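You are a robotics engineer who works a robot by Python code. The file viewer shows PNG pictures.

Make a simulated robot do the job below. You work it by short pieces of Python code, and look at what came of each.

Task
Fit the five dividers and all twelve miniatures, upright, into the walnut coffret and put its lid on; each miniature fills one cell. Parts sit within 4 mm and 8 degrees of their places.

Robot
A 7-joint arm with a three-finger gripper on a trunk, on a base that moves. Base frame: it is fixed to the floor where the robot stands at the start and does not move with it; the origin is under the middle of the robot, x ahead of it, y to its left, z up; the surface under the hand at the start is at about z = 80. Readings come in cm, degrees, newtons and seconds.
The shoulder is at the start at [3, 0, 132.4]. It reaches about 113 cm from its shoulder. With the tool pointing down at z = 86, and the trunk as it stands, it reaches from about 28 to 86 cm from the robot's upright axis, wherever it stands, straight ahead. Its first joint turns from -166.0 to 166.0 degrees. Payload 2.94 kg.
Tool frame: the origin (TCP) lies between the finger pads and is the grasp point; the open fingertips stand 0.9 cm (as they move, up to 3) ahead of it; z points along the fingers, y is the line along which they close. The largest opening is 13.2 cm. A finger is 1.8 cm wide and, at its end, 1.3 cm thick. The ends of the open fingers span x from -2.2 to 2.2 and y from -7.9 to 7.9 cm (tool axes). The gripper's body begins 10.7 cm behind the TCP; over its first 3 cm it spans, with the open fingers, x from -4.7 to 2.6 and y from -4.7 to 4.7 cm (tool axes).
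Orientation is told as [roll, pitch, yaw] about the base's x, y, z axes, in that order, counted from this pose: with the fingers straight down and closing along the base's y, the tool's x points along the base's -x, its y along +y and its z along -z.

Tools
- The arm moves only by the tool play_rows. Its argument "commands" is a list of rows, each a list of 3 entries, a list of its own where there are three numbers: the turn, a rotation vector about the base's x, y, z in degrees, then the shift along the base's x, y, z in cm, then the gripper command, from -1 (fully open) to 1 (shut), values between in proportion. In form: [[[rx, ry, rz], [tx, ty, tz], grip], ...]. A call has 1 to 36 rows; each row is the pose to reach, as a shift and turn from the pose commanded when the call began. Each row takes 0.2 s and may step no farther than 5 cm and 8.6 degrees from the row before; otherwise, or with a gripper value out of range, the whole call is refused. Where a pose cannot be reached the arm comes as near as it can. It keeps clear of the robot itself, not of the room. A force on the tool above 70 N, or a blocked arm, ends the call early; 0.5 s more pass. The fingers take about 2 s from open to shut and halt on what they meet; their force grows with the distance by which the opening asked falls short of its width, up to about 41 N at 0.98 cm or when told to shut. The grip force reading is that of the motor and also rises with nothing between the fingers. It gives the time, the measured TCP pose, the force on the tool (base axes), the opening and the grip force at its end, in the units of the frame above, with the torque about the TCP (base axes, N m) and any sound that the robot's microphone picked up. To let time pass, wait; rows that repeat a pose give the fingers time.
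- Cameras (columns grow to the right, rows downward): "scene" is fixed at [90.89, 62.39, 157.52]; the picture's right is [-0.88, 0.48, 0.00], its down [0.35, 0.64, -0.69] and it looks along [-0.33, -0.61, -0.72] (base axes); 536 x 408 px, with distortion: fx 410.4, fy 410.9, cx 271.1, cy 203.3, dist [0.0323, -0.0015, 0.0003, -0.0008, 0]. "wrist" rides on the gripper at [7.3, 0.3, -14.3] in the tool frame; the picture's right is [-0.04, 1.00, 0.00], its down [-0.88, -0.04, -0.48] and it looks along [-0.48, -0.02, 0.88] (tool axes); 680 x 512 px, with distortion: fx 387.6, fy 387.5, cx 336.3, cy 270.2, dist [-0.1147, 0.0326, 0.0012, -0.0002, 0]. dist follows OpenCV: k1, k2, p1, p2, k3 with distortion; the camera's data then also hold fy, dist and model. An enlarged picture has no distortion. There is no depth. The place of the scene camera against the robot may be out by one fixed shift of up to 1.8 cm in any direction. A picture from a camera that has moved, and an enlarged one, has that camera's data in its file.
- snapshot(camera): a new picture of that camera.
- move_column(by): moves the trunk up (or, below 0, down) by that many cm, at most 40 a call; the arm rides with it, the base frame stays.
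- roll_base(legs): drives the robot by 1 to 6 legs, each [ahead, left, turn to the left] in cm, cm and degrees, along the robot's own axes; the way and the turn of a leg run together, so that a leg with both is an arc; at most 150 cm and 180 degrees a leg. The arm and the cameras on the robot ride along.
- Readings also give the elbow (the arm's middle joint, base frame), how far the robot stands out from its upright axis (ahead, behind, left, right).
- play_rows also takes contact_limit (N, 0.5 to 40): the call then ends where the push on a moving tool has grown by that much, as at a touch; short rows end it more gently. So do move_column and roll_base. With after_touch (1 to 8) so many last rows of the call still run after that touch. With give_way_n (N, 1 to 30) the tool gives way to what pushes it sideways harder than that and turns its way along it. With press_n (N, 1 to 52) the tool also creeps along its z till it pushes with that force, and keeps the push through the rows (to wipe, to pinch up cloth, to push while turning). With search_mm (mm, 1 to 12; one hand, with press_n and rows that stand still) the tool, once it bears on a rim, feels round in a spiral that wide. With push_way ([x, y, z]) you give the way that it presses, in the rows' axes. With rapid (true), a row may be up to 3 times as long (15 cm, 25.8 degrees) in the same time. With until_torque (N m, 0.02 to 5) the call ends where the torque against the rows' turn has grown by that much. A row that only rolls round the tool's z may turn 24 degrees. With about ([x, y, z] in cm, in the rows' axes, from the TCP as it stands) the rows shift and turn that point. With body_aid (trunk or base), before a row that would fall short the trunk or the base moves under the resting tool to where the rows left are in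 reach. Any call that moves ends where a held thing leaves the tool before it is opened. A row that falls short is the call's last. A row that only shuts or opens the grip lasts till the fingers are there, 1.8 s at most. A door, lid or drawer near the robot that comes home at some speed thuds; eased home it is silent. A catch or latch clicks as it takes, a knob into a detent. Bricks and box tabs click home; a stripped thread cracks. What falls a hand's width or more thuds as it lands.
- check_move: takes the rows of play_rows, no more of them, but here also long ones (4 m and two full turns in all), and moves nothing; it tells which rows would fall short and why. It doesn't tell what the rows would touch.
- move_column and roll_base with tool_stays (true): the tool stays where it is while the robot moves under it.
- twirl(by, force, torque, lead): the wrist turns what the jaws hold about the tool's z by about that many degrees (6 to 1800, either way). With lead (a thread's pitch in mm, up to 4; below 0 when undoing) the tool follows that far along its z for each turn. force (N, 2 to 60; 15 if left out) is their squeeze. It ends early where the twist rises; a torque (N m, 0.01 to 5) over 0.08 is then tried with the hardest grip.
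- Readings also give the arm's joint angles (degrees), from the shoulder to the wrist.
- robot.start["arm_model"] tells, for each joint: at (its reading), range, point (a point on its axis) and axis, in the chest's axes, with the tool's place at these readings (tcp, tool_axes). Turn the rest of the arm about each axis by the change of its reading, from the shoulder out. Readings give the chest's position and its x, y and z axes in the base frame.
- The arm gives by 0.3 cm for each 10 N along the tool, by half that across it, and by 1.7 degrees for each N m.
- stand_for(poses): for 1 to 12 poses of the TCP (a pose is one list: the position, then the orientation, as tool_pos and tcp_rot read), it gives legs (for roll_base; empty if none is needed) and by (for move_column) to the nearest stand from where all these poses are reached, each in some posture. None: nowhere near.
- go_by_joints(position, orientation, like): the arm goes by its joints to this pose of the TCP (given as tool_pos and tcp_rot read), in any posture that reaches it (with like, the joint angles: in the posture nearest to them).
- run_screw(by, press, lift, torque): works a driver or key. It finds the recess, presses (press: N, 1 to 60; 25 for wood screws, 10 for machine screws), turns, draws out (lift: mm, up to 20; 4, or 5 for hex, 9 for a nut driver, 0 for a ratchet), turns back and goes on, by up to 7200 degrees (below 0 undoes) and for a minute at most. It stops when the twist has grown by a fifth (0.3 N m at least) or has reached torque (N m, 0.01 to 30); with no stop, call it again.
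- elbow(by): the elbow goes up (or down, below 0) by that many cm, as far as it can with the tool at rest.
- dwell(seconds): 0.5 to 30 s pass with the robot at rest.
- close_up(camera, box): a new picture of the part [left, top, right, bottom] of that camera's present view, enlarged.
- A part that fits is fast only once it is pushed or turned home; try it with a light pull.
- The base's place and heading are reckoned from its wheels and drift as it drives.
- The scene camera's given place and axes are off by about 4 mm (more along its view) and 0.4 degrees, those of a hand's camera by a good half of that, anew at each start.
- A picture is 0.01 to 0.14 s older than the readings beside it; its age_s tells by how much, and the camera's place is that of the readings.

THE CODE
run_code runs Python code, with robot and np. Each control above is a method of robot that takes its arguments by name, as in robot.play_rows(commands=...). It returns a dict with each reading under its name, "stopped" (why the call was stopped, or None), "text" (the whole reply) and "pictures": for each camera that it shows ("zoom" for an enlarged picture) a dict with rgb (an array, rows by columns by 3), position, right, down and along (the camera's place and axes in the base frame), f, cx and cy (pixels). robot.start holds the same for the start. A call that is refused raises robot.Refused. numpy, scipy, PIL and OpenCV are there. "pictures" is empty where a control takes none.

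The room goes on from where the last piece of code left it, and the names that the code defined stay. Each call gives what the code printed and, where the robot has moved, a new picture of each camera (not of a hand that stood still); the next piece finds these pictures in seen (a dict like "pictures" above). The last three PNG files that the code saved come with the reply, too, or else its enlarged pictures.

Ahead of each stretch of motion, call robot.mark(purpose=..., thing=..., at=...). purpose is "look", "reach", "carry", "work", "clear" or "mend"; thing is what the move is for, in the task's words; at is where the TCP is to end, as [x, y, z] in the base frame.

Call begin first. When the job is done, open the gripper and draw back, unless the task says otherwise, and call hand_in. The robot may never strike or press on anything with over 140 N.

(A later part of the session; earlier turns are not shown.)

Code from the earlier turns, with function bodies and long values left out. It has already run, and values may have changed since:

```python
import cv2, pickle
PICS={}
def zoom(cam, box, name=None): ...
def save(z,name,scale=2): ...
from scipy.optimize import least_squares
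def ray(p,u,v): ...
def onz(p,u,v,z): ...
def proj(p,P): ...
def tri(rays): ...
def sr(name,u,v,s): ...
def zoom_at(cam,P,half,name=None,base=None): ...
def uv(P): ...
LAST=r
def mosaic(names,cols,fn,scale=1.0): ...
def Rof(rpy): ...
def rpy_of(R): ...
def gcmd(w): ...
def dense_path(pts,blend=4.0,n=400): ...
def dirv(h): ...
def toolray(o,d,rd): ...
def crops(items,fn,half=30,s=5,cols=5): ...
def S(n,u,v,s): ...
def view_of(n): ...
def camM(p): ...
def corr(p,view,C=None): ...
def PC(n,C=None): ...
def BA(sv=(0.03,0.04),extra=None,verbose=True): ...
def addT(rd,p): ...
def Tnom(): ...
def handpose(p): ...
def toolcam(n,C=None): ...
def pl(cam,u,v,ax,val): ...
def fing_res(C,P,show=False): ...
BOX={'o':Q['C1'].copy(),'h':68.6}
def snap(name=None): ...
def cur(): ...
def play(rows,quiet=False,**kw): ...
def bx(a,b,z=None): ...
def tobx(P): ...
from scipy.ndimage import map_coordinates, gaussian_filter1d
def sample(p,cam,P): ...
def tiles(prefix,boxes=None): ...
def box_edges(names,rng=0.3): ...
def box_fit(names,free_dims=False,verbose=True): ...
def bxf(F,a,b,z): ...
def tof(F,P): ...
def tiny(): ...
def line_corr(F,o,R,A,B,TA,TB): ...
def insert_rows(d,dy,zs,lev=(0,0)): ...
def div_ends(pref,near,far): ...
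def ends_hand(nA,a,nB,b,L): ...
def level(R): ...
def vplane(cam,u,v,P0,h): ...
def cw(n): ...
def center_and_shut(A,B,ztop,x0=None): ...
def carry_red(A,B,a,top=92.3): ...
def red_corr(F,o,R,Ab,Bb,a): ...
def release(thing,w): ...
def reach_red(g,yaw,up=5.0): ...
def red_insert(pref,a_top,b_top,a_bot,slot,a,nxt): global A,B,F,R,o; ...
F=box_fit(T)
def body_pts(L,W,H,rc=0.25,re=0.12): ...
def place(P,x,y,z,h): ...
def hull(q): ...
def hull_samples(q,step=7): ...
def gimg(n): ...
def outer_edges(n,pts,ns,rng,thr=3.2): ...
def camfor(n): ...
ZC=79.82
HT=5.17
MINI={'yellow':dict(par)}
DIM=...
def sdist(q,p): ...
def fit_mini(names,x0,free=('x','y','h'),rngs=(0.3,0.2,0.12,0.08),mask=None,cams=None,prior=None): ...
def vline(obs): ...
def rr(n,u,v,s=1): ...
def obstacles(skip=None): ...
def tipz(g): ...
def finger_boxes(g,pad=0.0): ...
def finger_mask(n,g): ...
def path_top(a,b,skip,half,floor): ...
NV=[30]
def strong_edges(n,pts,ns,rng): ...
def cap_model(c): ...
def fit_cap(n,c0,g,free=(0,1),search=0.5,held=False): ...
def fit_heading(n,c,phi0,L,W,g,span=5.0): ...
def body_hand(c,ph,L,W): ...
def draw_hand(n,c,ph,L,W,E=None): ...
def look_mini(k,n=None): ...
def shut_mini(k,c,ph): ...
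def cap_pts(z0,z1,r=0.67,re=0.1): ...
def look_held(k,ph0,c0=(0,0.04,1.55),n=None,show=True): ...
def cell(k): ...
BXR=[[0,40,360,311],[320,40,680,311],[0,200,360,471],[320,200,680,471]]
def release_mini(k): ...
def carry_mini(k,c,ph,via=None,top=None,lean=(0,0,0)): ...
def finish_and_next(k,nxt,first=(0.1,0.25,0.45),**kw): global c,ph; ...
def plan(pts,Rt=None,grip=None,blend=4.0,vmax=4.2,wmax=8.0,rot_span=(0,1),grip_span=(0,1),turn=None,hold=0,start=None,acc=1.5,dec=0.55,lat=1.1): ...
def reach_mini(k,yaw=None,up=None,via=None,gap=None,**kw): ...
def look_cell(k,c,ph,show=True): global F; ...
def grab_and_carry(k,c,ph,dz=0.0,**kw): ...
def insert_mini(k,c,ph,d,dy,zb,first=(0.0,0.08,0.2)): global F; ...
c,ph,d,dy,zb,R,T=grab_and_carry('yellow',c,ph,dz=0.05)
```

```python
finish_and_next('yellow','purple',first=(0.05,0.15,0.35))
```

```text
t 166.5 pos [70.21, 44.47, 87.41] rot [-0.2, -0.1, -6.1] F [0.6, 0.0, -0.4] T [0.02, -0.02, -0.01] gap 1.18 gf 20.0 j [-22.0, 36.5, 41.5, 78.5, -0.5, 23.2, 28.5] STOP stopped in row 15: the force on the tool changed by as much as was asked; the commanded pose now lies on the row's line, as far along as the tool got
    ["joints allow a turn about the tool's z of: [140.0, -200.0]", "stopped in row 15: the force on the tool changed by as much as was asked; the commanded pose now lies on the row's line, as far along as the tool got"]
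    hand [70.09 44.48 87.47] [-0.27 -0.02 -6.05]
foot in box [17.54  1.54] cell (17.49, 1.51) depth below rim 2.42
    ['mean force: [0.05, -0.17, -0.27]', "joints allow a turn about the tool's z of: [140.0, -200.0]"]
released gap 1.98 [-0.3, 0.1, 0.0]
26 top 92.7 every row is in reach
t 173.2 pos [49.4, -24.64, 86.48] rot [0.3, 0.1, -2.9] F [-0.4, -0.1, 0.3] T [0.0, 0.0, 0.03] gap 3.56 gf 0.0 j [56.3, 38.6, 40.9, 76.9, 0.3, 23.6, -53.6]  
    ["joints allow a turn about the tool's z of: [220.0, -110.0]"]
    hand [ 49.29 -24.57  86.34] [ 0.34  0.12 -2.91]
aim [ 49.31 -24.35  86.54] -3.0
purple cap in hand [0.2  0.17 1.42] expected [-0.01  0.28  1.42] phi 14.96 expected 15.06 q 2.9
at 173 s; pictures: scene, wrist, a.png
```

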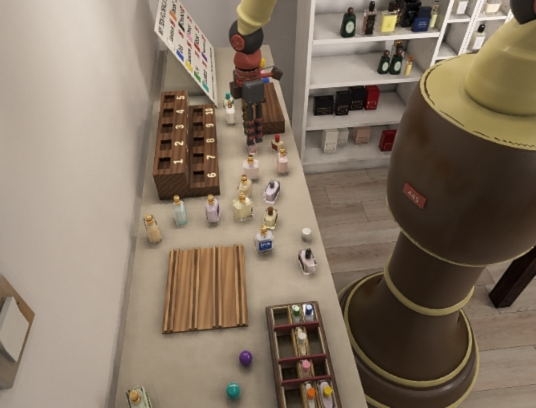

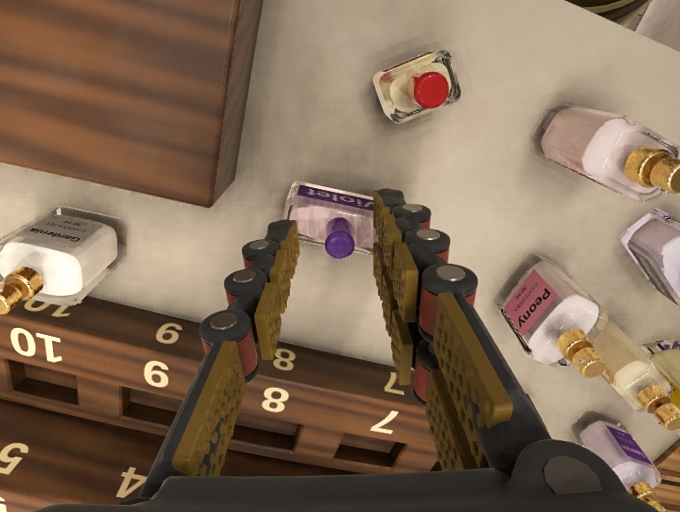

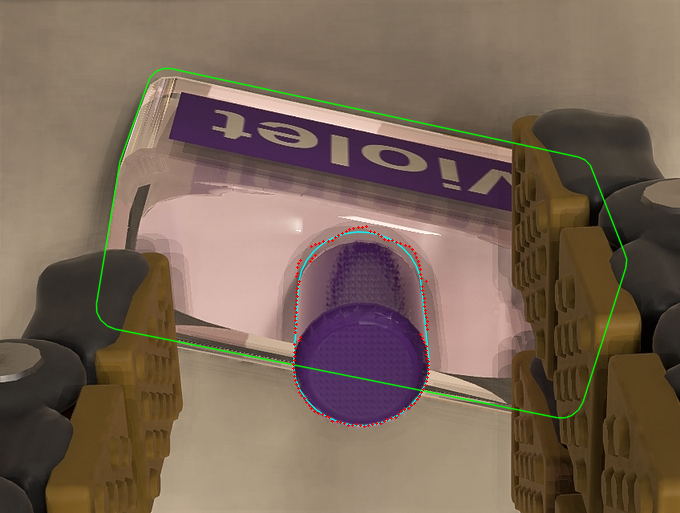

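```python
zoom('wrist',[355,35,485,133],'w70_red'); zoom('wrist',[0,0,290,218],'w70_lid')
c,ph,d,dy,zb,R,T=grab_and_carry('purple',c+[-0.06,0,0.08],ph,dz=0.03)
```

```text
t 175.7 pos [49.2, -24.4, 86.59] rot [-0.1, 0.0, -3.0] F [0.7, 0.3, 0.3] T [-0.01, -0.03, -0.02] gap 1.16 gf 21.3 j [56.3, 38.1, 41.2, 77.5, 0.2, 23.0, -53.5]  
    ['mean force: [-0.02, 0.1, 0.11]', "joints allow a turn about the tool's z of: [220.0, -120.0]"]
    hand [ 49.23 -24.35  86.53] [ 0.07 -0.18 -2.9 ]
purple held cap [-0.05  0.06  1.59] phi 16.38 before 14.96 q 2.1
26 top 96.0 every row is in reach
t 181.7 pos [66.59, 35.36, 91.91] rot [-0.2, -0.1, -5.4] F [0.3, -0.7, -0.7] T [-0.04, 0.01, 0.01] gap 1.16 gf 21.6 j [-13.9, 25.0, 45.0, 89.8, -0.4, 19.9, 19.9]  
    ['mean force: [0.22, -0.14, -0.36]', "joints allow a turn about the tool's z of: [150.0, -190.0]"]
    hand [66.51 35.49 91.83] [-0.19 -0.03 -5.49]
aim [66.56 35.5  91.73] -5.3
box fit: shift(a,b) -0.001 0.000 dyaw -0.06 dz -0.05 dL -0.00 dW 0.00 {np.str_('a0'): (71, 0.0, 0.025), np.str_('a1'): (69, -0.003, 0.118), np.str_('b0'): (119, -0.001, 0.004), np.str_('b1'): (92, 0.001, 0.021)}
in hand now [0.01 0.04 1.59] 16.38 1.7 was [-0.05  0.06  1.59] 16.38
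ends [ 4.98  1.44 85.09] [10.53  1.45 85.07] -> shift a,b 0.074 0.061 yaw 0.12
bottom above rim 1.96
at 182 s; pictures: scene, wrist, a.png
```

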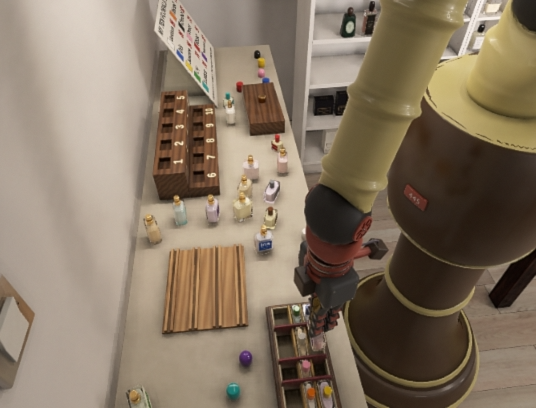

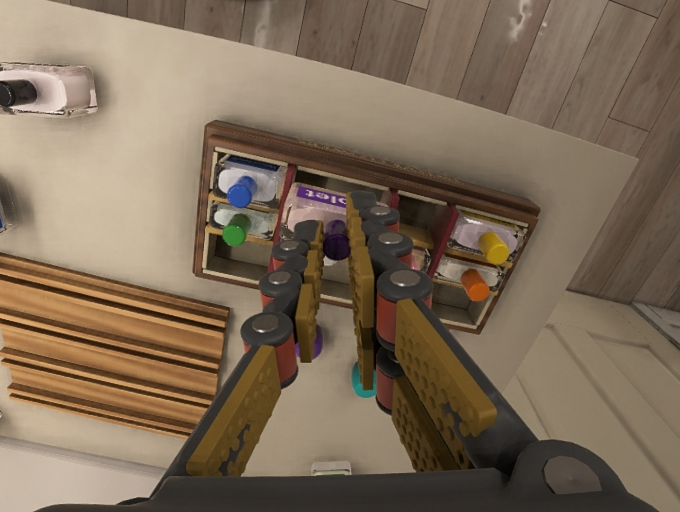

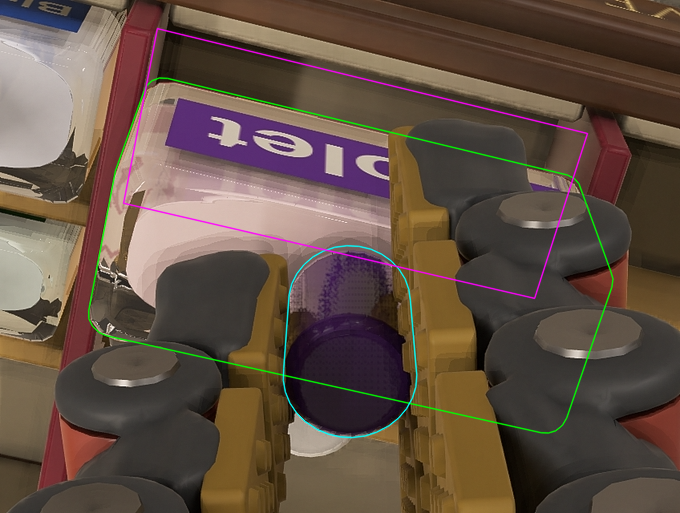

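```python
MINI['red'].update(x=43.15,y=-20.27,h=106.7)
finish_and_next('purple','red',first=(0.08,0.2,0.4))
```

```text
t 185.1 pos [66.54, 35.68, 87.72] rot [-0.3, 0.0, -5.4] F [-0.2, -2.3, -0.6] T [-0.1, -0.07, 0.07] gap 1.16 gf 21.6 j [-14.3, 30.1, 46.2, 86.3, -0.9, 17.1, 20.7] STOP stopped in row 15: the force on the tool changed by as much as was asked; the commanded pose now lies on the row's line, as far along as the tool got
    ["joints allow a turn about the tool's z of: [150.0, -190.0]", "stopped in row 15: the force on the tool changed by as much as was asked; the commanded pose now lies on the row's line, as far along as the tool got"]
    hand [66.56 35.69 87.72] [-0.21 -0.   -5.46]
foot in box [8.   1.41] cell (7.83, 1.51) depth below rim 2.29
    ['mean force: [0.3, -1.12, -0.15]', "joints allow a turn about the tool's z of: [150.0, -190.0]"]
released gap 2.0 [-0.4, -0.8, -0.6]
24 top 92.7 every row is in reach
t 191.6 pos [43.16, -20.31, 86.52] rot [0.5, 0.1, 32.0] F [0.0, 0.5, 0.2] T [0.04, 0.03, -0.03] gap 3.61 gf 0.1 j [59.5, 32.0, 45.6, 86.0, -0.4, 16.5, -91.0]  
    ["joints allow a turn about the tool's z of: [260.0, -80.0]"]
    hand [ 43.06 -20.32  86.58] [ 0.37  0.12 31.88]
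aim [ 43.19 -20.33  86.54] 31.7
red cap in hand [0.03 0.05 1.56] expected [-0.11 -0.02  1.56] phi 15.02 expected 15.18 q 2.3
at 192 s; pictures: scene, wrist, a.png
```

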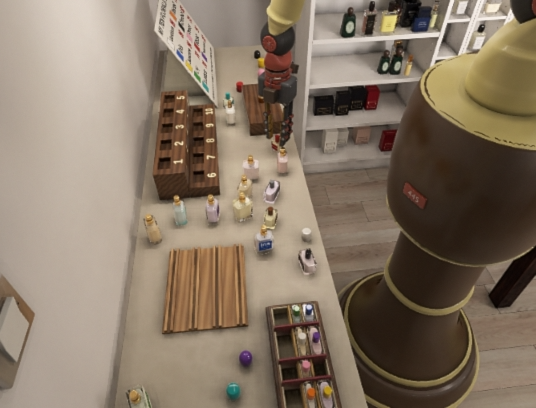

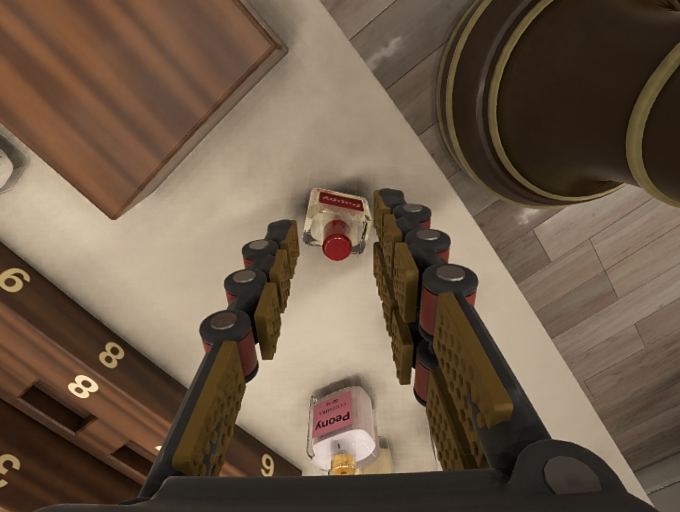

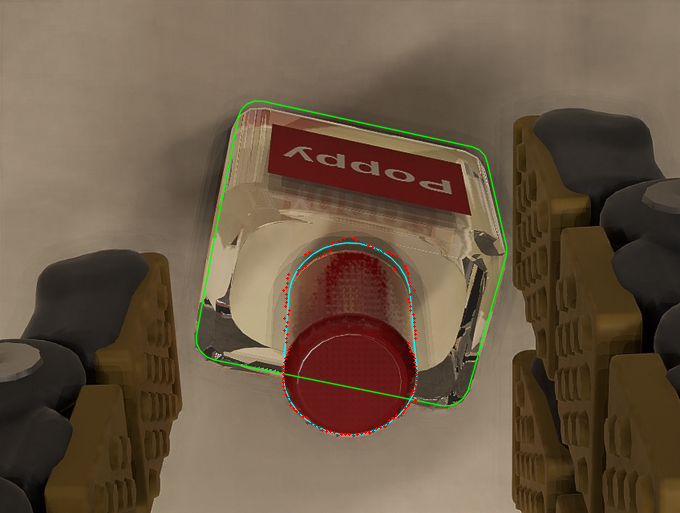

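```python
zoom('wrist',[0,0,310,233],'w71_lid')
c,ph,d,dy,zb,R,T=grab_and_carry('red',c+[-0.04,0,0.06],ph,dz=0.07)
```

```text
t 193.0 pos [43.25, -20.43, 86.5] rot [0.1, 0.0, 31.9] F [-0.1, 0.0, -0.3] T [-0.05, 0.03, 0.01] gap 1.16 gf 20.7 j [59.6, 32.1, 45.6, 85.9, 0.3, 16.3, -91.7]  
    ['mean force: [-0.23, 0.19, -0.05]', "joints allow a turn about the tool's z of: [260.0, -80.0]"]
    hand [ 43.07 -20.38  86.55] [ 0.15 -0.12 31.94]
red held cap [-0.1   0.05  1.59] phi 17.20 before 15.02 q 2.0
27 top 96.0 every row is in reach
t 199.2 pos [68.45, 40.09, 91.65] rot [-0.3, 0.5, -4.3] F [0.6, -0.2, -0.5] T [0.01, 0.02, 0.0] gap 1.16 gf 19.8 j [-18.2, 28.9, 42.5, 85.5, 0.1, 23.3, 22.5]  
    ['mean force: [-0.25, 0.13, -0.53]', "joints allow a turn about the tool's z of: [150.0, -190.0]"]
    hand [68.32 40.06 91.58] [-0.18  0.43 -4.36]
aim [68.37 40.18 91.73] -4.5
box fit: shift(a,b) -0.101 -0.024 dyaw -0.04 dz -0.08 dL -0.00 dW 0.00 {np.str_('a0'): (43, 0.003, 0.004), np.str_('a1'): (52, 0.001, 0.019), np.str_('b0'): (106, -0.001, 0.005), np.str_('b1'): (106, 0.001, 0.009)}
in hand now [-0.11  0.05  1.59] 16.72 1.2 was [-0.1   0.05  1.59] 17.2
ends [11.23  1.51 84.83] [14.36  1.49 84.81] -> shift a,b 0.057 0.010 yaw -0.42
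bottom above rim 1.72
at 199 s; pictures: scene, wrist, a.png
```

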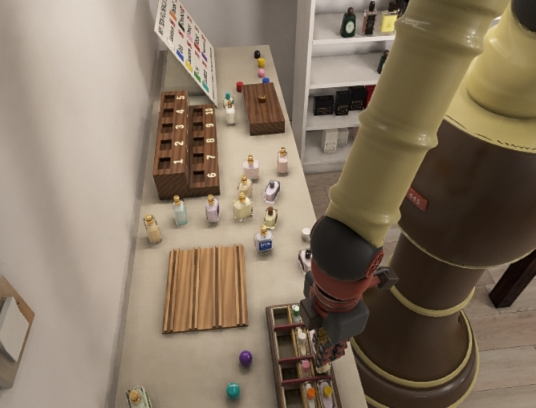

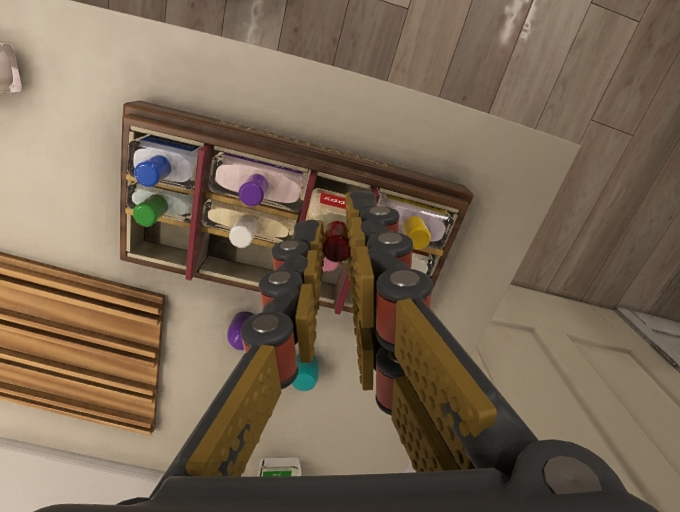

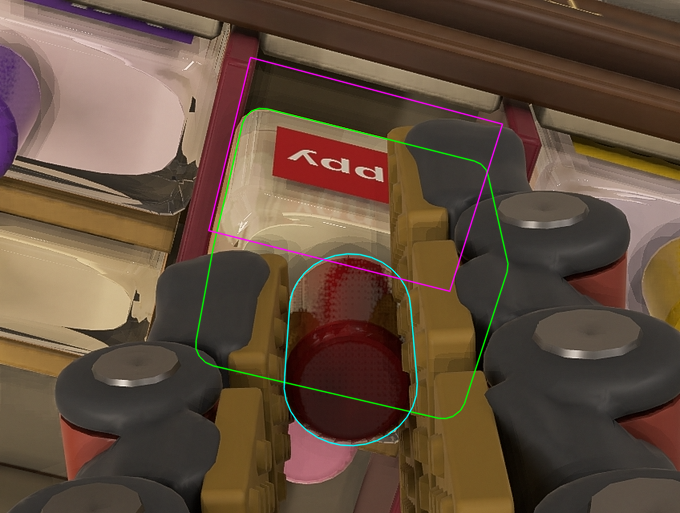

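```python
d=d-0.04*dirv(BOX['h'])+0.02*dirv(BOX['h']-90)
finish_and_next('red','black',first=(0.08,0.2,0.4))
```

```text
t 202.7 pos [68.49, 40.1, 87.47] rot [-0.3, 0.5, -4.8] F [-0.1, -0.1, 0.6] T [0.0, 0.02, -0.01] gap 1.16 gf 20.4 j [-18.3, 33.7, 43.4, 82.4, 0.0, 20.8, 23.2] STOP stopped in row 15: the force on the tool changed by as much as was asked; the commanded pose now lies on the row's line, as far along as the tool got
    ["joints allow a turn about the tool's z of: [140.0, -190.0]", "stopped in row 15: the force on the tool changed by as much as was asked; the commanded pose now lies on the row's line, as far along as the tool got"]
    hand [68.34 40.23 87.43] [-0.27  0.53 -4.91]
foot in box [12.87  1.58] cell (12.85, 1.51) depth below rim 2.41
    ['mean force: [0.01, -0.16, -0.15]', "joints allow a turn about the tool's z of: [140.0, -190.0]"]
released gap 1.97 [0.0, 0.1, -0.3]
15 top 92.3 every row is in reach
t 206.9 pos [57.23, 18.64, 86.54] rot [0.0, 0.0, -23.7] F [-0.5, 1.3, -0.5] T [0.0, -0.01, 0.0] gap 3.57 gf 0.0 j [6.8, 23.0, 53.2, 98.1, 1.0, 5.4, 15.9]  
    ["joints allow a turn about the tool's z of: [320.0, -190.0]"]
    hand [57.27 18.53 86.41] [  0.11  -0.02 -23.71]
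aim [57.4  18.53 86.54] -23.6
black cap in hand [-0.06  0.1   1.49] expected [-0.13  0.12  1.49] phi -9.87 expected -10.12 q 2.3
at 207 s; pictures: scene, wrist, a.png
```

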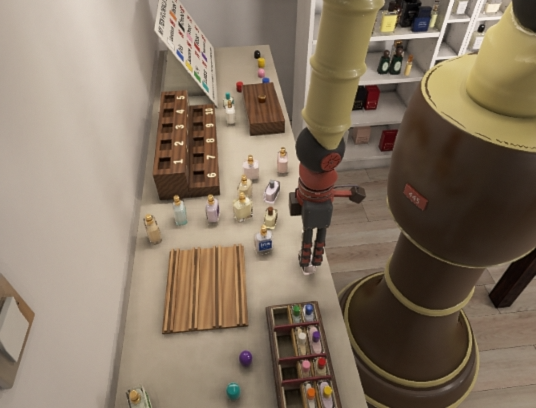

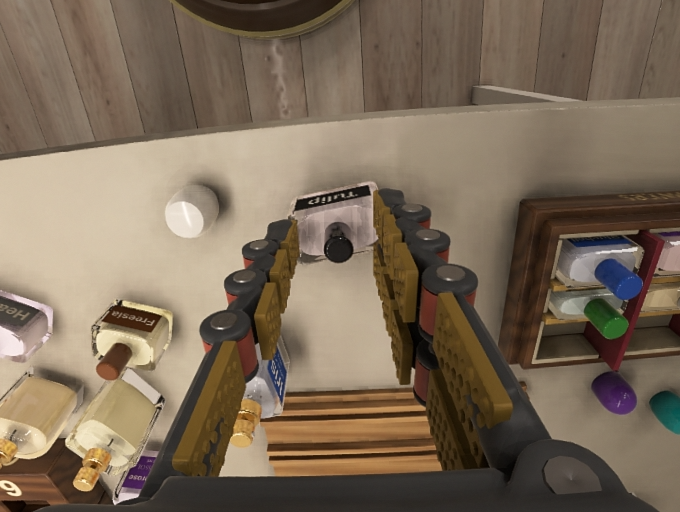

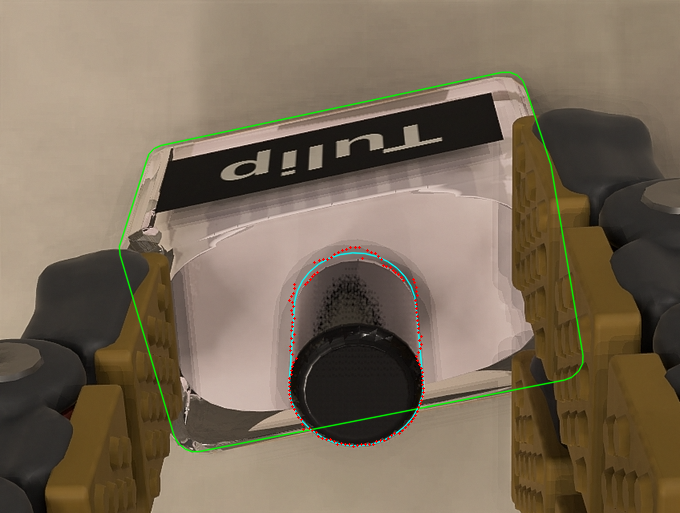

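```python
OUT={'e0':0.97,'e1':0.48,'zs':-1.05,'zf':-3.3}
def outer_pts(names,F,rng=0.25):
    L,W=BOX['L'],BOX['W']; A=dirv(F['h']); B=dirv(F['h']-90); zr=F['o'][2]
    sides={'b0':([(a,0) for a in np.arange(0,L,.25)],-B),'b1':([(a,W) for a in np.arange(0,L,.25)],B),'a0':([(0,b) for b in np.arange(0,W,.15)],-A),'a1':([(L,b) for b in np.arange(0,W,.15)],A)}
    t=np.arange(-rng-.25,rng+.25,.01); res=[]
    for n in names:
        cam=corr(PICS[n],'wx'); C=cam['position']
        for s,(ab,out) in sides.items():
            P0=np.array([bxf(F,a,b,zr) for a,b in ab]); cu=(C-P0[0])@out
            cand={'foot':(OUT['e0'],OUT['zf']),'step':(OUT['e0'],OUT['zs']),'rim':(OUT['e1'],0)}
            sl={k:(e-cu)/(C[2]-zr-z) for k,(e,z) in cand.items()}; srt=sorted(sl,key=lambda k:-sl[k]); kind=srt[0]
            e,z=cand[kind]; P1=P0+e*out+[0,0,z]
            c,ok,_=sample(PICS[n],cam,P1[:,None,:]+t[None,:,None]*out)
            for i in range(len(P1)):
                if not ok[i].all(): continue
                g=gaussian_filter1d(c[i,:,2],1.5,order=1); j=25+np.argmax(g[25:-25])
                ci=c[i,j-14:j-5].mean(0); co=c[i,j+8:j+22].mean(0)
                if not (co[2]>1.4*ci[2] and 0.7<co[2]/co[0]<0.92 and 0.86<co[1]/co[0]<0.98 and ci[0]>1.15*ci[1] and ci[2]/ci[0]>0.33 and ci[1]/ci[0]>0.52): continue
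                y0,y1,y2=g[j-1:j+2]; dj=0.5*(y0-y2)/(y0-2*y1+y2-1e-9)
                res.append((s,P1[i]+(t[j]+np.clip(dj,-1,1)*.01)*out,C,kind))
    return res
import collections
sets=sorted({n.split('_')[0] for n in PICS if '_t' in n},key=lambda s:int(s[1:]))
DATA=[]
for v in sets[::3]+['w5','w11']:
    names=[n for n in PICS if n.startswith(v+'_t') and n[-1].isdigit()]
    try: Fv=box_fit(names,verbose=False)
    except Exception as e: continue
    E=outer_pts(names,Fv); g=collections.defaultdict(list)
    for s,P,C,kind in E:
        q=tof(Fv,P); cq=tof(Fv,C); f=lambda q:{'b0':-q[1],'b1':q[1]-BOX['W'],'a0':-q[0],'a1':q[0]-BOX['L']}[s]
        g[(s,kind)].append((f(q),(f(q)-f(cq))/(C[2]-P[2])))
    for key,vv in g.items():
        if len(vv)>12: vv=np.array(vv); DATA.append((v,)+key+(np.median(vv[:,0]),np.median(vv[:,1]),len(vv),1.48*np.median(np.abs(vv[:,0]-np.median(vv[:,0])))))
for kind in ('foot','step','rim'):
    D=[d_ for d_ in DATA if d_[2]==kind]; print(kind); print('  ',[(d_[0],d_[1],round(float(d_[3]),2),round(float(d_[4]),2)) for d_ in D])
tiny()
```

```text
foot
   [('w50', 'b0', 0.91, -0.19), ('w55', 'b0', 0.89, -0.22), ('w62', 'b0', 0.92, -0.18)]
step
   [('w6', 'b0', 0.91, 0.3), ('w6', 'b1', 0.92, 0.23), ('w6', 'a0', 0.96, 0.1), ('w11', 'b0', 0.94, 0.22), ('w11', 'b1', 0.91, 0.31), ('w11', 'a1', 0.95, 0.12), ('w16', 'a0', 0.91, 0.32), ('w24', 'a1', 0.9, 0.33), ('w37', 'a0', 0.94, 0.18), ('w42', 'a1', 0.93, 0.18), ('w50', 'a0', 0.96, 0.07), ('w55', 'a1', 0.92, 0.28), ('w62', 'a1', 0.84, 0.43), ('w5', 'b0', 0.91, 0.29), ('w5', 'b1', 0.93, 0.23), ('w5', 'a0', 0.96, 0.11), ('w11', 'b0', 0.94, 0.22), ('w11', 'b1', 0.91, 0.31), ('w11', 'a1', 0.95, 0.12)]
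rim
   [('w6', 'a1', 0.3, 1.04), ('w11', 'a0', 0.3, 1.04), ('w16', 'b1', 0.35, 0.7), ('w16', 'a1', 0.32, 0.9), ('w20', 'a0', 0.36, 0.67), ('w20', 'b1', 0.35, 0.69), ('w20', 'a1', 0.37, 0.54), ('w24', 'b1', 0.36, 0.67), ('w24', 'a0', 0.32, 0.89), ('w37', 'b1', 0.37, 0.53), ('w37', 'a1', 0.34, 0.77), ('w42', 'b1', 0.36, 0.66), ('w42', 'a0', 0.31, 0.97), ('w50', 'a1', 0.32, 0.88), ('w50', 'b1', 0.35, 0.66), ('w55', 'b1', 0.34, 0.8), ('w55', 'a0', 0.32, 0.88), ('w62', 'b1', 0.36, 0.65), ('w62', 'a0', 0.38, 0.5), ('w5', 'a1', 0.32, 1.01), ('w11', 'a0', 0.3, 1.04)]
at 207 s; pictures: t.png
```

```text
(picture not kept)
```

```python
OUT={'e0':0.98,'e1':0.455,'zs':-1.27,'zf':-2.93}
def box_fit(names,free_dims=False,verbose=True,inner=True,start=None):
    F0=start or BOX
    E=[(s,P,C,0.0) for s,P,C,n in box_edges(names)] if inner else []
    E+=[(s,P,C,OUT['e1'] if kind=='rim' else OUT['e0']) for s,P,C,kind in outer_pts(names,F0,0.35)]
    sid=np.array([e[0] for e in E]); P=np.array([e[1] for e in E]); C=np.array([e[2] for e in E]); ee=np.array([e[3] for e in E])
    ctr=bxf(F0,BOX['L']/2,BOX['W']/2,0); L,W=BOX['L'],BOX['W']
    def res(x,raw=False):
        Q=C+(P-C)*((P[:,2]+x[3]-C[:,2])/(P[:,2]-C[:,2]))[:,None]
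        Q=Q-ctr-np.r_[x[:2],0]; a=Q@dirv(F0['h']+x[2]); b=Q@dirv(F0['h']+x[2]-90)
        r=np.where(sid=='b0',-b-W/2,np.where(sid=='b1',b-W/2,np.where(sid=='a0',-a-L/2,a-L/2)))-ee
        return r if raw else np.r_[r/0.025,x[:2]/0.3,x[2]/0.5,x[3]/0.05]
    s=least_squares(res,np.zeros(4),loss='soft_l1'); s=least_squares(res,s.x,loss='cauchy'); x=s.x; r=res(x,True)
    if verbose: print('box fit: shift(a,b) %.3f %.3f dyaw %.2f dz %.2f'%(np.r_[x[:2],0]@dirv(F0['h']),np.r_[x[:2],0]@dirv(F0['h']-90),x[2],x[3]),{str(k)+t:(int(m.sum()),round(float(np.median(r[m])),2)) for k in sorted(set(sid)) for t,m in (('i',(sid==k)&(ee==0)),('o',(sid==k)&(ee>0))) if m.any()})
    h=F0['h']+x[2]; o=ctr+np.r_[x[:2],0]-L/2*dirv(h)-W/2*dirv(h-90); o[2]=F0['o'][2]+x[3]
    return dict(BOX,o=o,h=h)
box_fit(T); box_fit(T,inner=False)
BOX['o']=BOX['o']-0.05*dirv(BOX['h'])-0.04*dirv(BOX['h']-90)
c,ph,d,dy,zb,R,T=grab_and_carry('black',c+[-0.02,0,0.03],ph,dz=0.03)
```

```text
box fit: shift(a,b) -0.102 0.010 dyaw -0.06 dz -0.22 {'a0i': (43, 0.06), 'a0o': (85, -0.0), 'a1i': (52, 0.06), 'a1o': (85, -0.01), 'b0i': (106, -0.0), 'b0o': (4, 0.01), 'b1i': (106, 0.06), 'b1o': (88, -0.03)}
box fit: shift(a,b) -0.103 -0.020 dyaw -0.02 dz -0.23 {'a0o': (85, -0.0), 'a1o': (85, 0.0), 'b0o': (4, -0.02), 'b1o': (88, 0.0)}
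t 208.8 pos [57.22, 18.52, 86.6] rot [0.0, -0.3, -23.6] F [1.0, -1.1, 0.1] T [0.05, 0.02, 0.0] gap 1.17 gf 22.8 j [6.6, 22.9, 53.3, 98.2, -2.3, 5.0, 19.4]  
    ['mean force: [0.0, 0.08, 0.24]', "joints allow a turn about the tool's z of: [320.0, -350.0]"]
    hand [57.22 18.72 86.5 ] [ -0.13  -0.33 -23.63]
black held cap [-0.03  0.04  1.58] phi -15.55 before -9.87 q 3.0
Traceback (most recent call last):
  File "code83", line 20, in <module>
    c,ph,d,dy,zb,R,T=grab_and_carry('black',c+[-0.02,0,0.03],ph,dz=0.03)
                     ~~~~~~~~~~~~~~^^^^^^^^^^^^^^^^^^^^^^^^^^^^^^^^^^^^^
  File "code74", line 23, in grab_and_carry
    assert abs(ph2-ph)<3.5 and abs(c2[0])<0.22 and abs(c2[1]-0.04)<0.1, 'in-hand'
           ^^^^^^^^^^^^^^^^^^^^^^^^^^^^^^^^^^^^^^^^^^^^^^^^^^^^^^^^^^^
AssertionError: in-hand
at 209 s; pictures: scene, wrist, a.png
```

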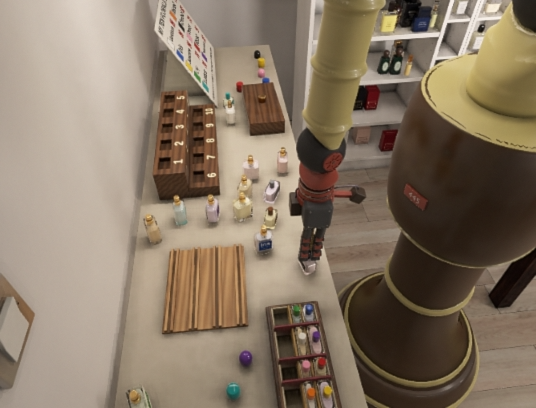

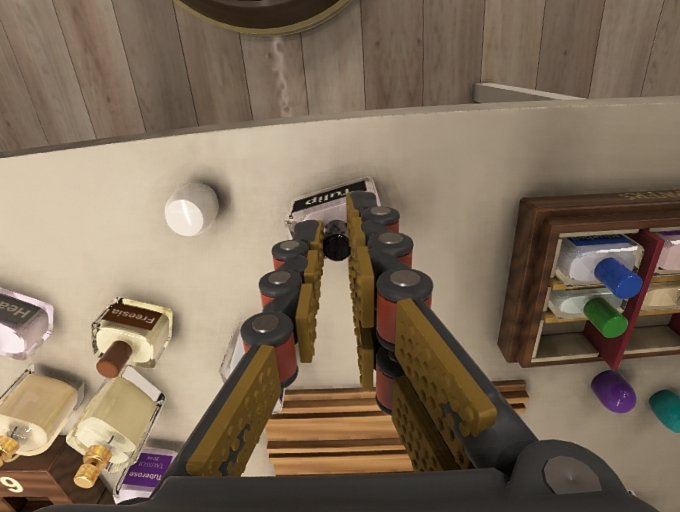

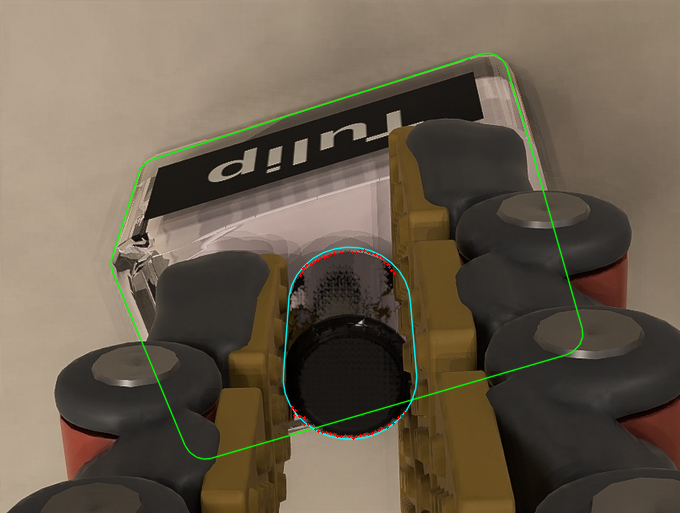

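```python
import inspect
def outer_pts(names,F,rng=0.25):
    L,W=BOX['L'],BOX['W']; A=dirv(F['h']); B=dirv(F['h']-90); zr=F['o'][2]
    sides={'b0':([(a,0) for a in np.arange(0,L,.25)],-B),'b1':([(a,W) for a in np.arange(0,L,.25)],B),'a0':([(0,b) for b in np.arange(0,W,.15)],-A),'a1':([(L,b) for b in np.arange(0,W,.15)],A)}
    t=np.arange(-rng-.25,rng+.25,.01); res=[]
    for n in names:
        cam=corr(PICS[n],'wx'); C=cam['position']
        for s,(ab,out) in sides.items():
            P0=np.array([bxf(F,a,b,zr) for a,b in ab]); cu=(C-P0[0])@out
            cand={'foot':(OUT['e0'],OUT['zf']),'step':(OUT['e0'],OUT['zs']),'rim':(OUT['e1'],-0.15)}
            sl={k:(e-cu)/(C[2]-zr-z) for k,(e,z) in cand.items()}; kind=max(sl,key=sl.get)
            e,z=cand[kind]; P1=P0+e*out+[0,0,z]
            c,ok,_=sample(PICS[n],cam,P1[:,None,:]+t[None,:,None]*out)
            for i in range(len(P1)):
                if not ok[i].all(): continue
                g=gaussian_filter1d(c[i,:,2],1.5,order=1); j=25+np.argmax(g[25:-25])
                ci=c[i,j-14:j-5].mean(0); co=c[i,j+8:j+22].mean(0)
                if not (co[2]>1.4*ci[2] and 0.7<co[2]/co[0]<0.92 and 0.86<co[1]/co[0]<0.98 and ci[0]>1.15*ci[1] and ci[2]/ci[0]>0.33 and ci[1]/ci[0]>0.52): continue
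                y0,y1,y2=g[j-1:j+2]; dj=0.5*(y0-y2)/(y0-2*y1+y2-1e-9)
                res.append((s,P1[i]+(t[j]+np.clip(dj,-1,1)*.01)*out,C,kind))
    return res
box_fit(T); box_fit(T,inner=False)
c,ph=look_held('black',-15,c0=(0,0.04,1.58),n=f'w{NV[0]}_m',show=False)
def grab_and_carry(k,c,ph,dz=0.0,**kw):
    r=shut_mini(k,c-[0,0,dz],ph)
    assert 1.0<r['finger_gap']<1.4, 'grip'
    zz=((cur()[0][2]+r['tool_pos'][2])/2-ZC-HT+1.57+dz)/2
    c2,ph2=look_held(k,ph,c0=(0.0,0.04,zz),show=True)
    if abs(ph2-ph)>3.5: c2,ph2=look_held(k,ph2,c0=(0.0,0.04,zz),n=f'w{NV[0]}_m')
    assert abs(ph2-ph)<8 and abs(c2[0])<0.22 and abs(c2[1]-0.04)<0.1, 'in-hand'
    carry_mini(k,c2,ph2,**kw)
    return look_cell(k,c2,ph2)
assert abs(ph+15.3)<1.5
carry_mini('black',c,ph)
c,ph,d,dy,zb,R,T=look_cell('black',c,ph)
```

```text
box fit: shift(a,b) -0.068 0.029 dyaw -0.01 dz -0.11 {'a0i': (42, -0.01), 'a0o': (84, -0.0), 'a1i': (52, 0.03), 'a1o': (94, -0.01), 'b0i': (105, 0.01), 'b0o': (4, 0.01), 'b1i': (106, 0.0), 'b1o': (86, 0.01)}
box fit: shift(a,b) -0.075 0.045 dyaw -0.01 dz -0.12 {'a0o': (84, -0.0), 'a1o': (94, 0.0), 'b0o': (4, 0.02), 'b1o': (86, 0.0)}
black held cap [-0.02  0.04  1.58] phi -14.90 before -15.00 q 2.1
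18 top 94.0 every row is in reach
t 212.5 pos [75.26, 42.29, 91.77] rot [0.3, 0.2, -36.3] F [-0.5, 0.4, -0.5] T [-0.01, -0.04, -0.03] gap 1.17 gf 22.7 j [-18.1, 36.4, 37.3, 76.1, 0.7, 29.8, 53.9]  
    ['mean force: [-0.04, 0.13, -0.4]', "joints allow a turn about the tool's z of: [110.0, -220.0]"]
    hand [75.22 42.32 91.76] [  0.25   0.25 -36.41]
aim [75.09 42.48 91.72] -36.6
box fit: shift(a,b) 0.042 0.085 dyaw -0.12 dz -0.02 {'a0i': (40, 0.0), 'a0o': (65, 0.0), 'a1i': (46, 0.01), 'a1o': (56, -0.0), 'b0i': (80, -0.0), 'b0o': (86, 0.0), 'b1i': (112, -0.0), 'b1o': (86, -0.0)}
in hand now [-0.03  0.05  1.58] -15.07 2.0 was [-0.02  0.04  1.58] -14.9
ends [15.02  6.98 85.  ] [19.75  6.95 85.02] -> shift a,b 0.102 -0.063 yaw -0.39
bottom above rim 1.86
at 213 s; pictures: scene, wrist, a.png
```

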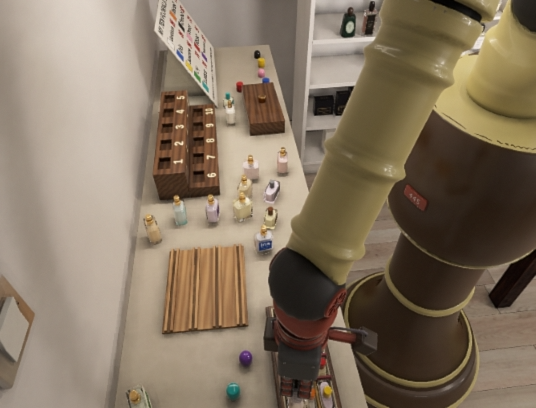

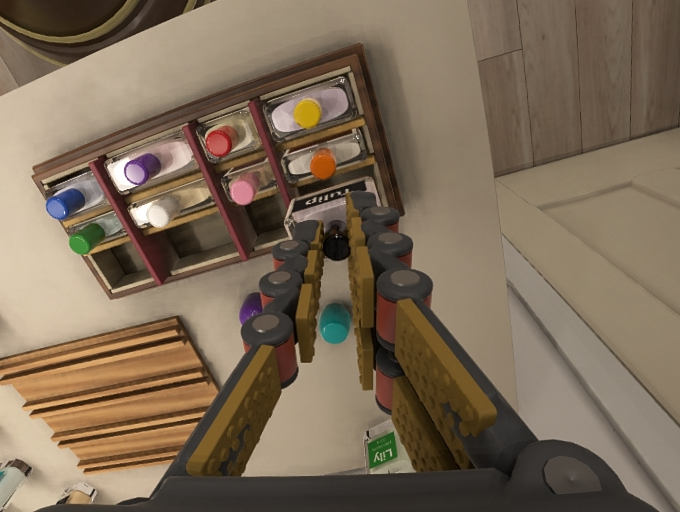

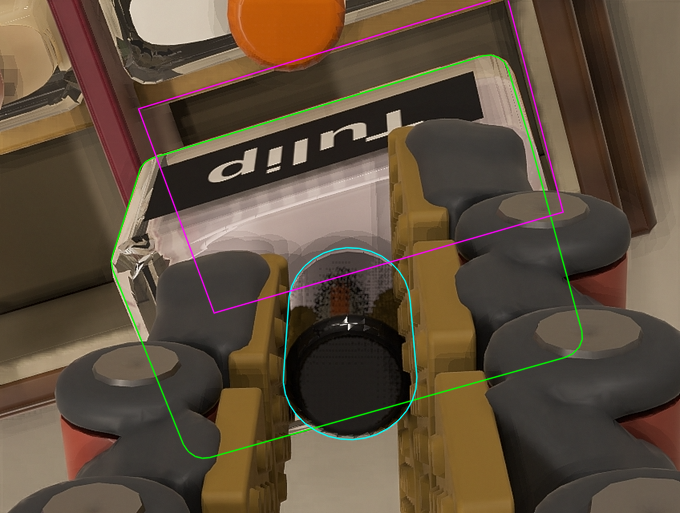

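```python
d=d-0.02*dirv(BOX['h'])+0.02*dirv(BOX['h']-90)
finish_and_next('black','brown',first=(0.08,0.2,0.4),gap=3.4)
```

```text
t 216.0 pos [75.21, 42.44, 87.65] rot [0.1, 0.2, -36.8] F [0.9, -0.2, 0.1] T [0.02, -0.06, -0.03] gap 1.17 gf 22.7 j [-18.2, 41.0, 38.0, 73.4, 0.6, 27.3, 54.5] STOP stopped in row 15: the force on the tool changed by as much as was asked; the commanded pose now lies on the row's line, as far along as the tool got
    ["joints allow a turn about the tool's z of: [110.0, -220.0]", "stopped in row 15: the force on the tool changed by as much as was asked; the commanded pose now lies on the row's line, as far along as the tool got"]
    hand [75.13 42.43 87.5 ] [  0.21   0.17 -36.85]
foot in box [17.46  6.91] cell (17.49, 6.9) depth below rim 2.33
    ['mean force: [-0.12, -0.27, -0.24]', "joints allow a turn about the tool's z of: [110.0, -220.0]"]
released gap 1.95 [0.8, -0.1, 0.0]
20 top 92.7 every row is in reach
t 221.7 pos [58.31, 3.51, 86.63] rot [0.1, -0.1, -51.2] F [-0.2, -0.4, 0.2] T [-0.01, 0.03, 0.0] gap 3.33 gf 0.1 j [25.9, 27.1, 49.4, 92.4, 0.4, 10.6, 25.1]  
    ["joints allow a turn about the tool's z of: [140.0, -190.0]"]
    hand [58.3   3.45 86.69] [  0.07  -0.1  -51.21]
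aim [58.43  3.42 86.54] -51.1
brown cap in hand [-0.02  0.08  1.67] expected [-0.09  0.14  1.67] phi -10.12 expected -10.14 q 2.2
at 222 s; pictures: scene, wrist, a.png
```

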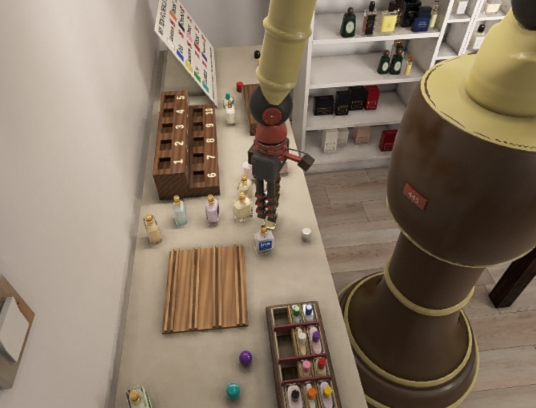

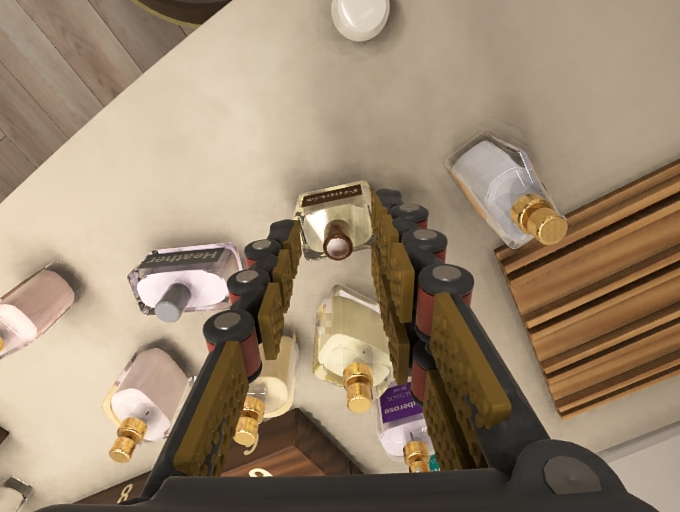

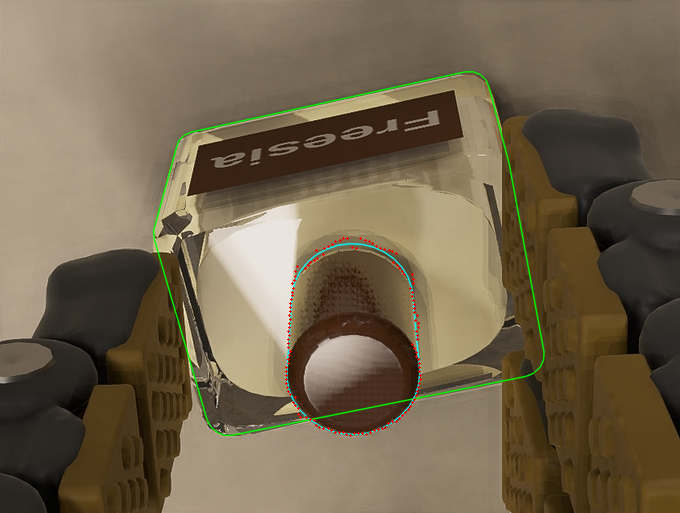

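```python
c,ph,d,dy,zb,R,T=grab_and_carry('brown',c+[-0.02,0,0.0],ph,dz=0.07)
```

```text
t 223.2 pos [58.5, 3.35, 86.72] rot [0.0, 0.0, -51.2] F [0.2, -0.2, 1.9] T [-0.01, 0.02, -0.01] gap 1.18 gf 22.9 j [25.9, 27.2, 49.3, 92.3, 0.4, 11.0, 25.0]  
    ['mean force: [-0.33, 0.07, 0.7]', "joints allow a turn about the tool's z of: [140.0, -190.0]"]
    hand [58.31  3.48 86.67] [  0.06  -0.   -51.34]
brown held cap [0.   0.05 1.67] phi -11.03 before -10.12 q 2.1
18 top 96.0 every row is in reach
t 227.6 pos [69.65, 28.27, 91.51] rot [-0.3, 0.1, -32.5] F [0.4, -0.3, -0.3] T [0.01, 0.0, 0.04] gap 1.17 gf 21.7 j [-5.5, 27.8, 43.0, 87.4, -0.3, 21.8, 38.5]  
    ['mean force: [0.02, -0.01, -0.91]', "joints allow a turn about the tool's z of: [130.0, -210.0]"]
    hand [69.78 28.34 91.64] [ -0.31   0.09 -32.6 ]
aim [69.53 28.44 91.81] -32.7
box fit: shift(a,b) -0.008 0.100 dyaw -0.02 dz -0.03 {'a0i': (42, 0.0), 'a0o': (67, 0.0), 'a1i': (18, -0.0), 'a1o': (43, 0.0), 'b0i': (55, -0.01), 'b0o': (34, 0.0), 'b1i': (68, 0.0), 'b1o': (66, -0.08)}
in hand now [0.   0.04 1.67] -11.16 1.6 was [0.   0.05 1.67] -11.03
ends [ 0.4   7.06 84.81] [ 4.33  7.04 84.79] -> shift a,b 0.031 -0.150 yaw -0.20
bottom above rim 1.66
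at 228 s; pictures: scene, wrist, a.png
```

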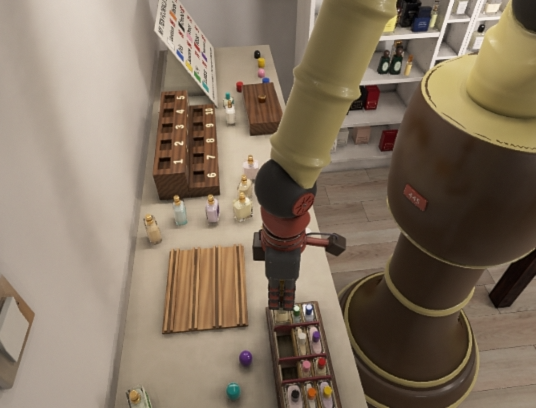

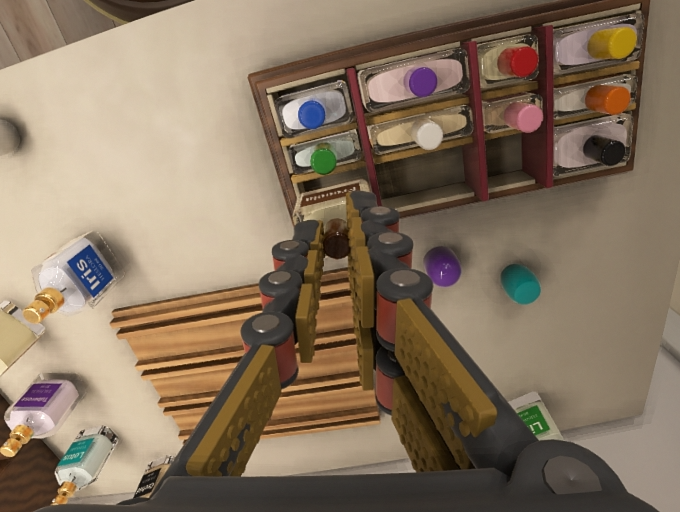

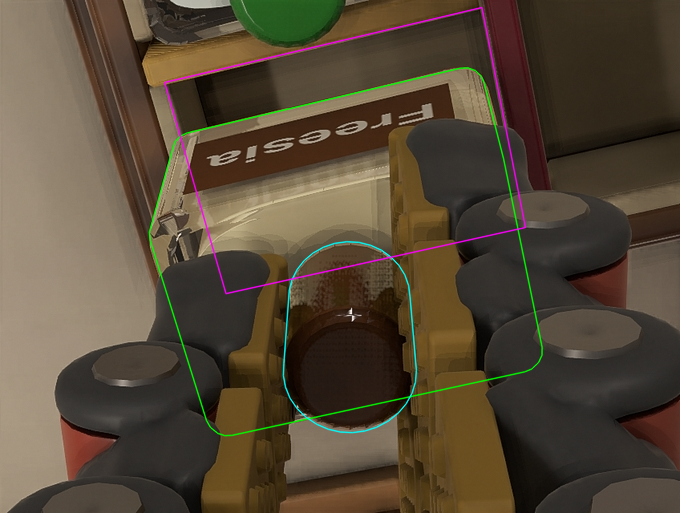

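```python
d=d+0.04*dirv(BOX['h']-90)
finish_and_next('brown','grey',first=(0.03,0.12,0.3),gap=3.4)
```

```text
t 231.0 pos [69.64, 28.34, 87.65] rot [-0.3, 0.1, -32.5] F [0.5, 0.9, -1.0] T [-0.03, -0.04, -0.02] gap 1.17 gf 21.9 j [-5.7, 32.2, 44.2, 84.7, -0.4, 18.9, 38.7] STOP stopped in row 15: the force on the tool changed by as much as was asked; the commanded pose now lies on the row's line, as far along as the tool got
    ["joints allow a turn about the tool's z of: [130.0, -210.0]", "stopped in row 15: the force on the tool changed by as much as was asked; the commanded pose now lies on the row's line, as far along as the tool got"]
    hand [69.61 28.31 87.75] [ -0.28   0.03 -32.57]
foot in box [2.36 6.86] cell (2.4, 6.9) depth below rim 2.30
    ['mean force: [0.12, -0.31, 0.23]', "joints allow a turn about the tool's z of: [130.0, -210.0]"]
released gap 1.97 [-0.2, 0.1, 0.5]
18 top 92.7 every row is in reach
t 236.2 pos [53.47, -4.43, 86.77] rot [0.2, 0.1, -58.2] F [-0.7, 0.1, 0.6] T [-0.01, -0.01, 0.0] gap 3.36 gf 0.0 j [37.7, 27.0, 49.4, 92.5, 1.2, 10.9, 19.4]  
    ["joints allow a turn about the tool's z of: [150.0, -190.0]"]
    hand [53.35 -4.38 86.75] [  0.17   0.09 -58.25]
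aim [53.56 -4.53 86.54] -58.2
grey cap in hand [-0.15  0.08  1.77] expected [-0.24  0.17  1.77] phi -10.12 expected -10.02 q 3.1
at 236 s; pictures: scene, wrist, a.png
```

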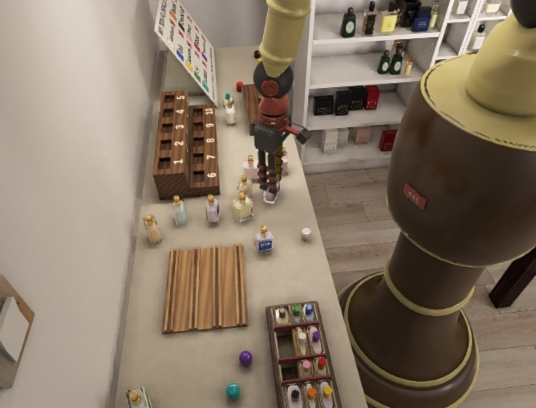

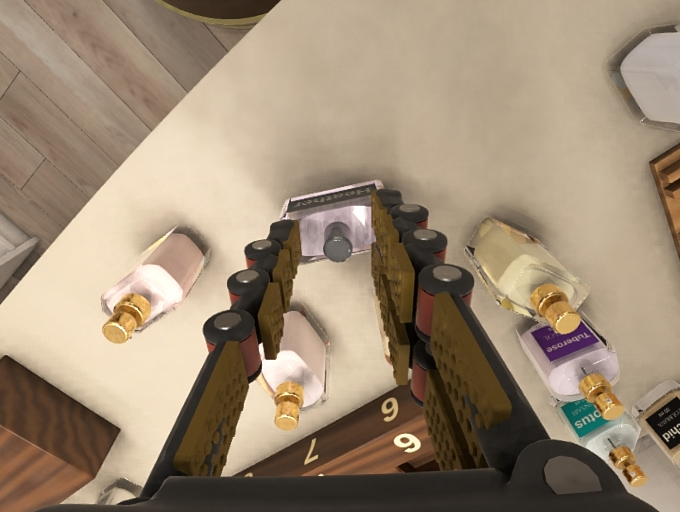

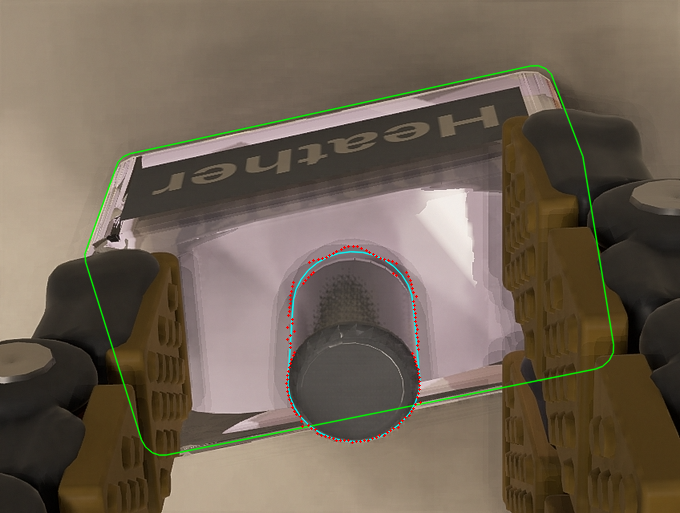

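```python
c,ph,d,dy,zb,R,T=grab_and_carry('grey',c+[-0.04,0,0.0],ph,dz=0.03)
```

```text
t 237.8 pos [53.45, -4.54, 86.67] rot [-0.1, -0.4, -58.2] F [0.1, -0.1, 0.4] T [0.0, 0.01, -0.02] gap 1.17 gf 21.1 j [37.4, 27.2, 49.5, 92.4, -1.1, 10.3, 21.9]  
    ['mean force: [0.27, 0.08, 0.07]', "joints allow a turn about the tool's z of: [150.0, -190.0]"]
    hand [53.48 -4.56 86.53] [ -0.11  -0.36 -58.16]
grey held cap [-0.03  0.05  1.6 ] phi -13.27 before -10.12 q 3.8
21 top 96.0 every row is in reach
t 243.1 pos [71.65, 33.45, 91.58] rot [-0.1, 0.1, -35.1] F [-0.2, -0.9, -0.6] T [-0.02, 0.03, -0.04] gap 1.17 gf 20.8 j [-10.6, 30.5, 41.3, 83.9, 0.1, 24.2, 45.7]  
    ['mean force: [0.06, -0.15, -0.88]', "joints allow a turn about the tool's z of: [120.0, -210.0]"]
    hand [71.74 33.46 91.47] [ -0.06   0.02 -35.2 ]
aim [71.51 33.5  91.74] -35.0
box fit: shift(a,b) 0.050 0.180 dyaw -0.08 dz -0.16 {'a0i': (38, 0.01), 'a0o': (84, -0.0), 'a1i': (25, 0.0), 'a1o': (49, 0.0), 'b0i': (71, -0.0), 'b0o': (56, 0.0), 'b1i': (59, 0.0), 'b1o': (67, -0.07)}
in hand now [-0.05  0.05  1.6 ] -13.41 2.5 was [-0.03  0.05  1.6 ] -13.27
ends [ 5.05  6.95 84.7 ] [10.6   6.96 84.69] -> shift a,b 0.009 -0.057 yaw 0.09
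bottom above rim 1.68
at 243 s; pictures: scene, wrist, a.png
```

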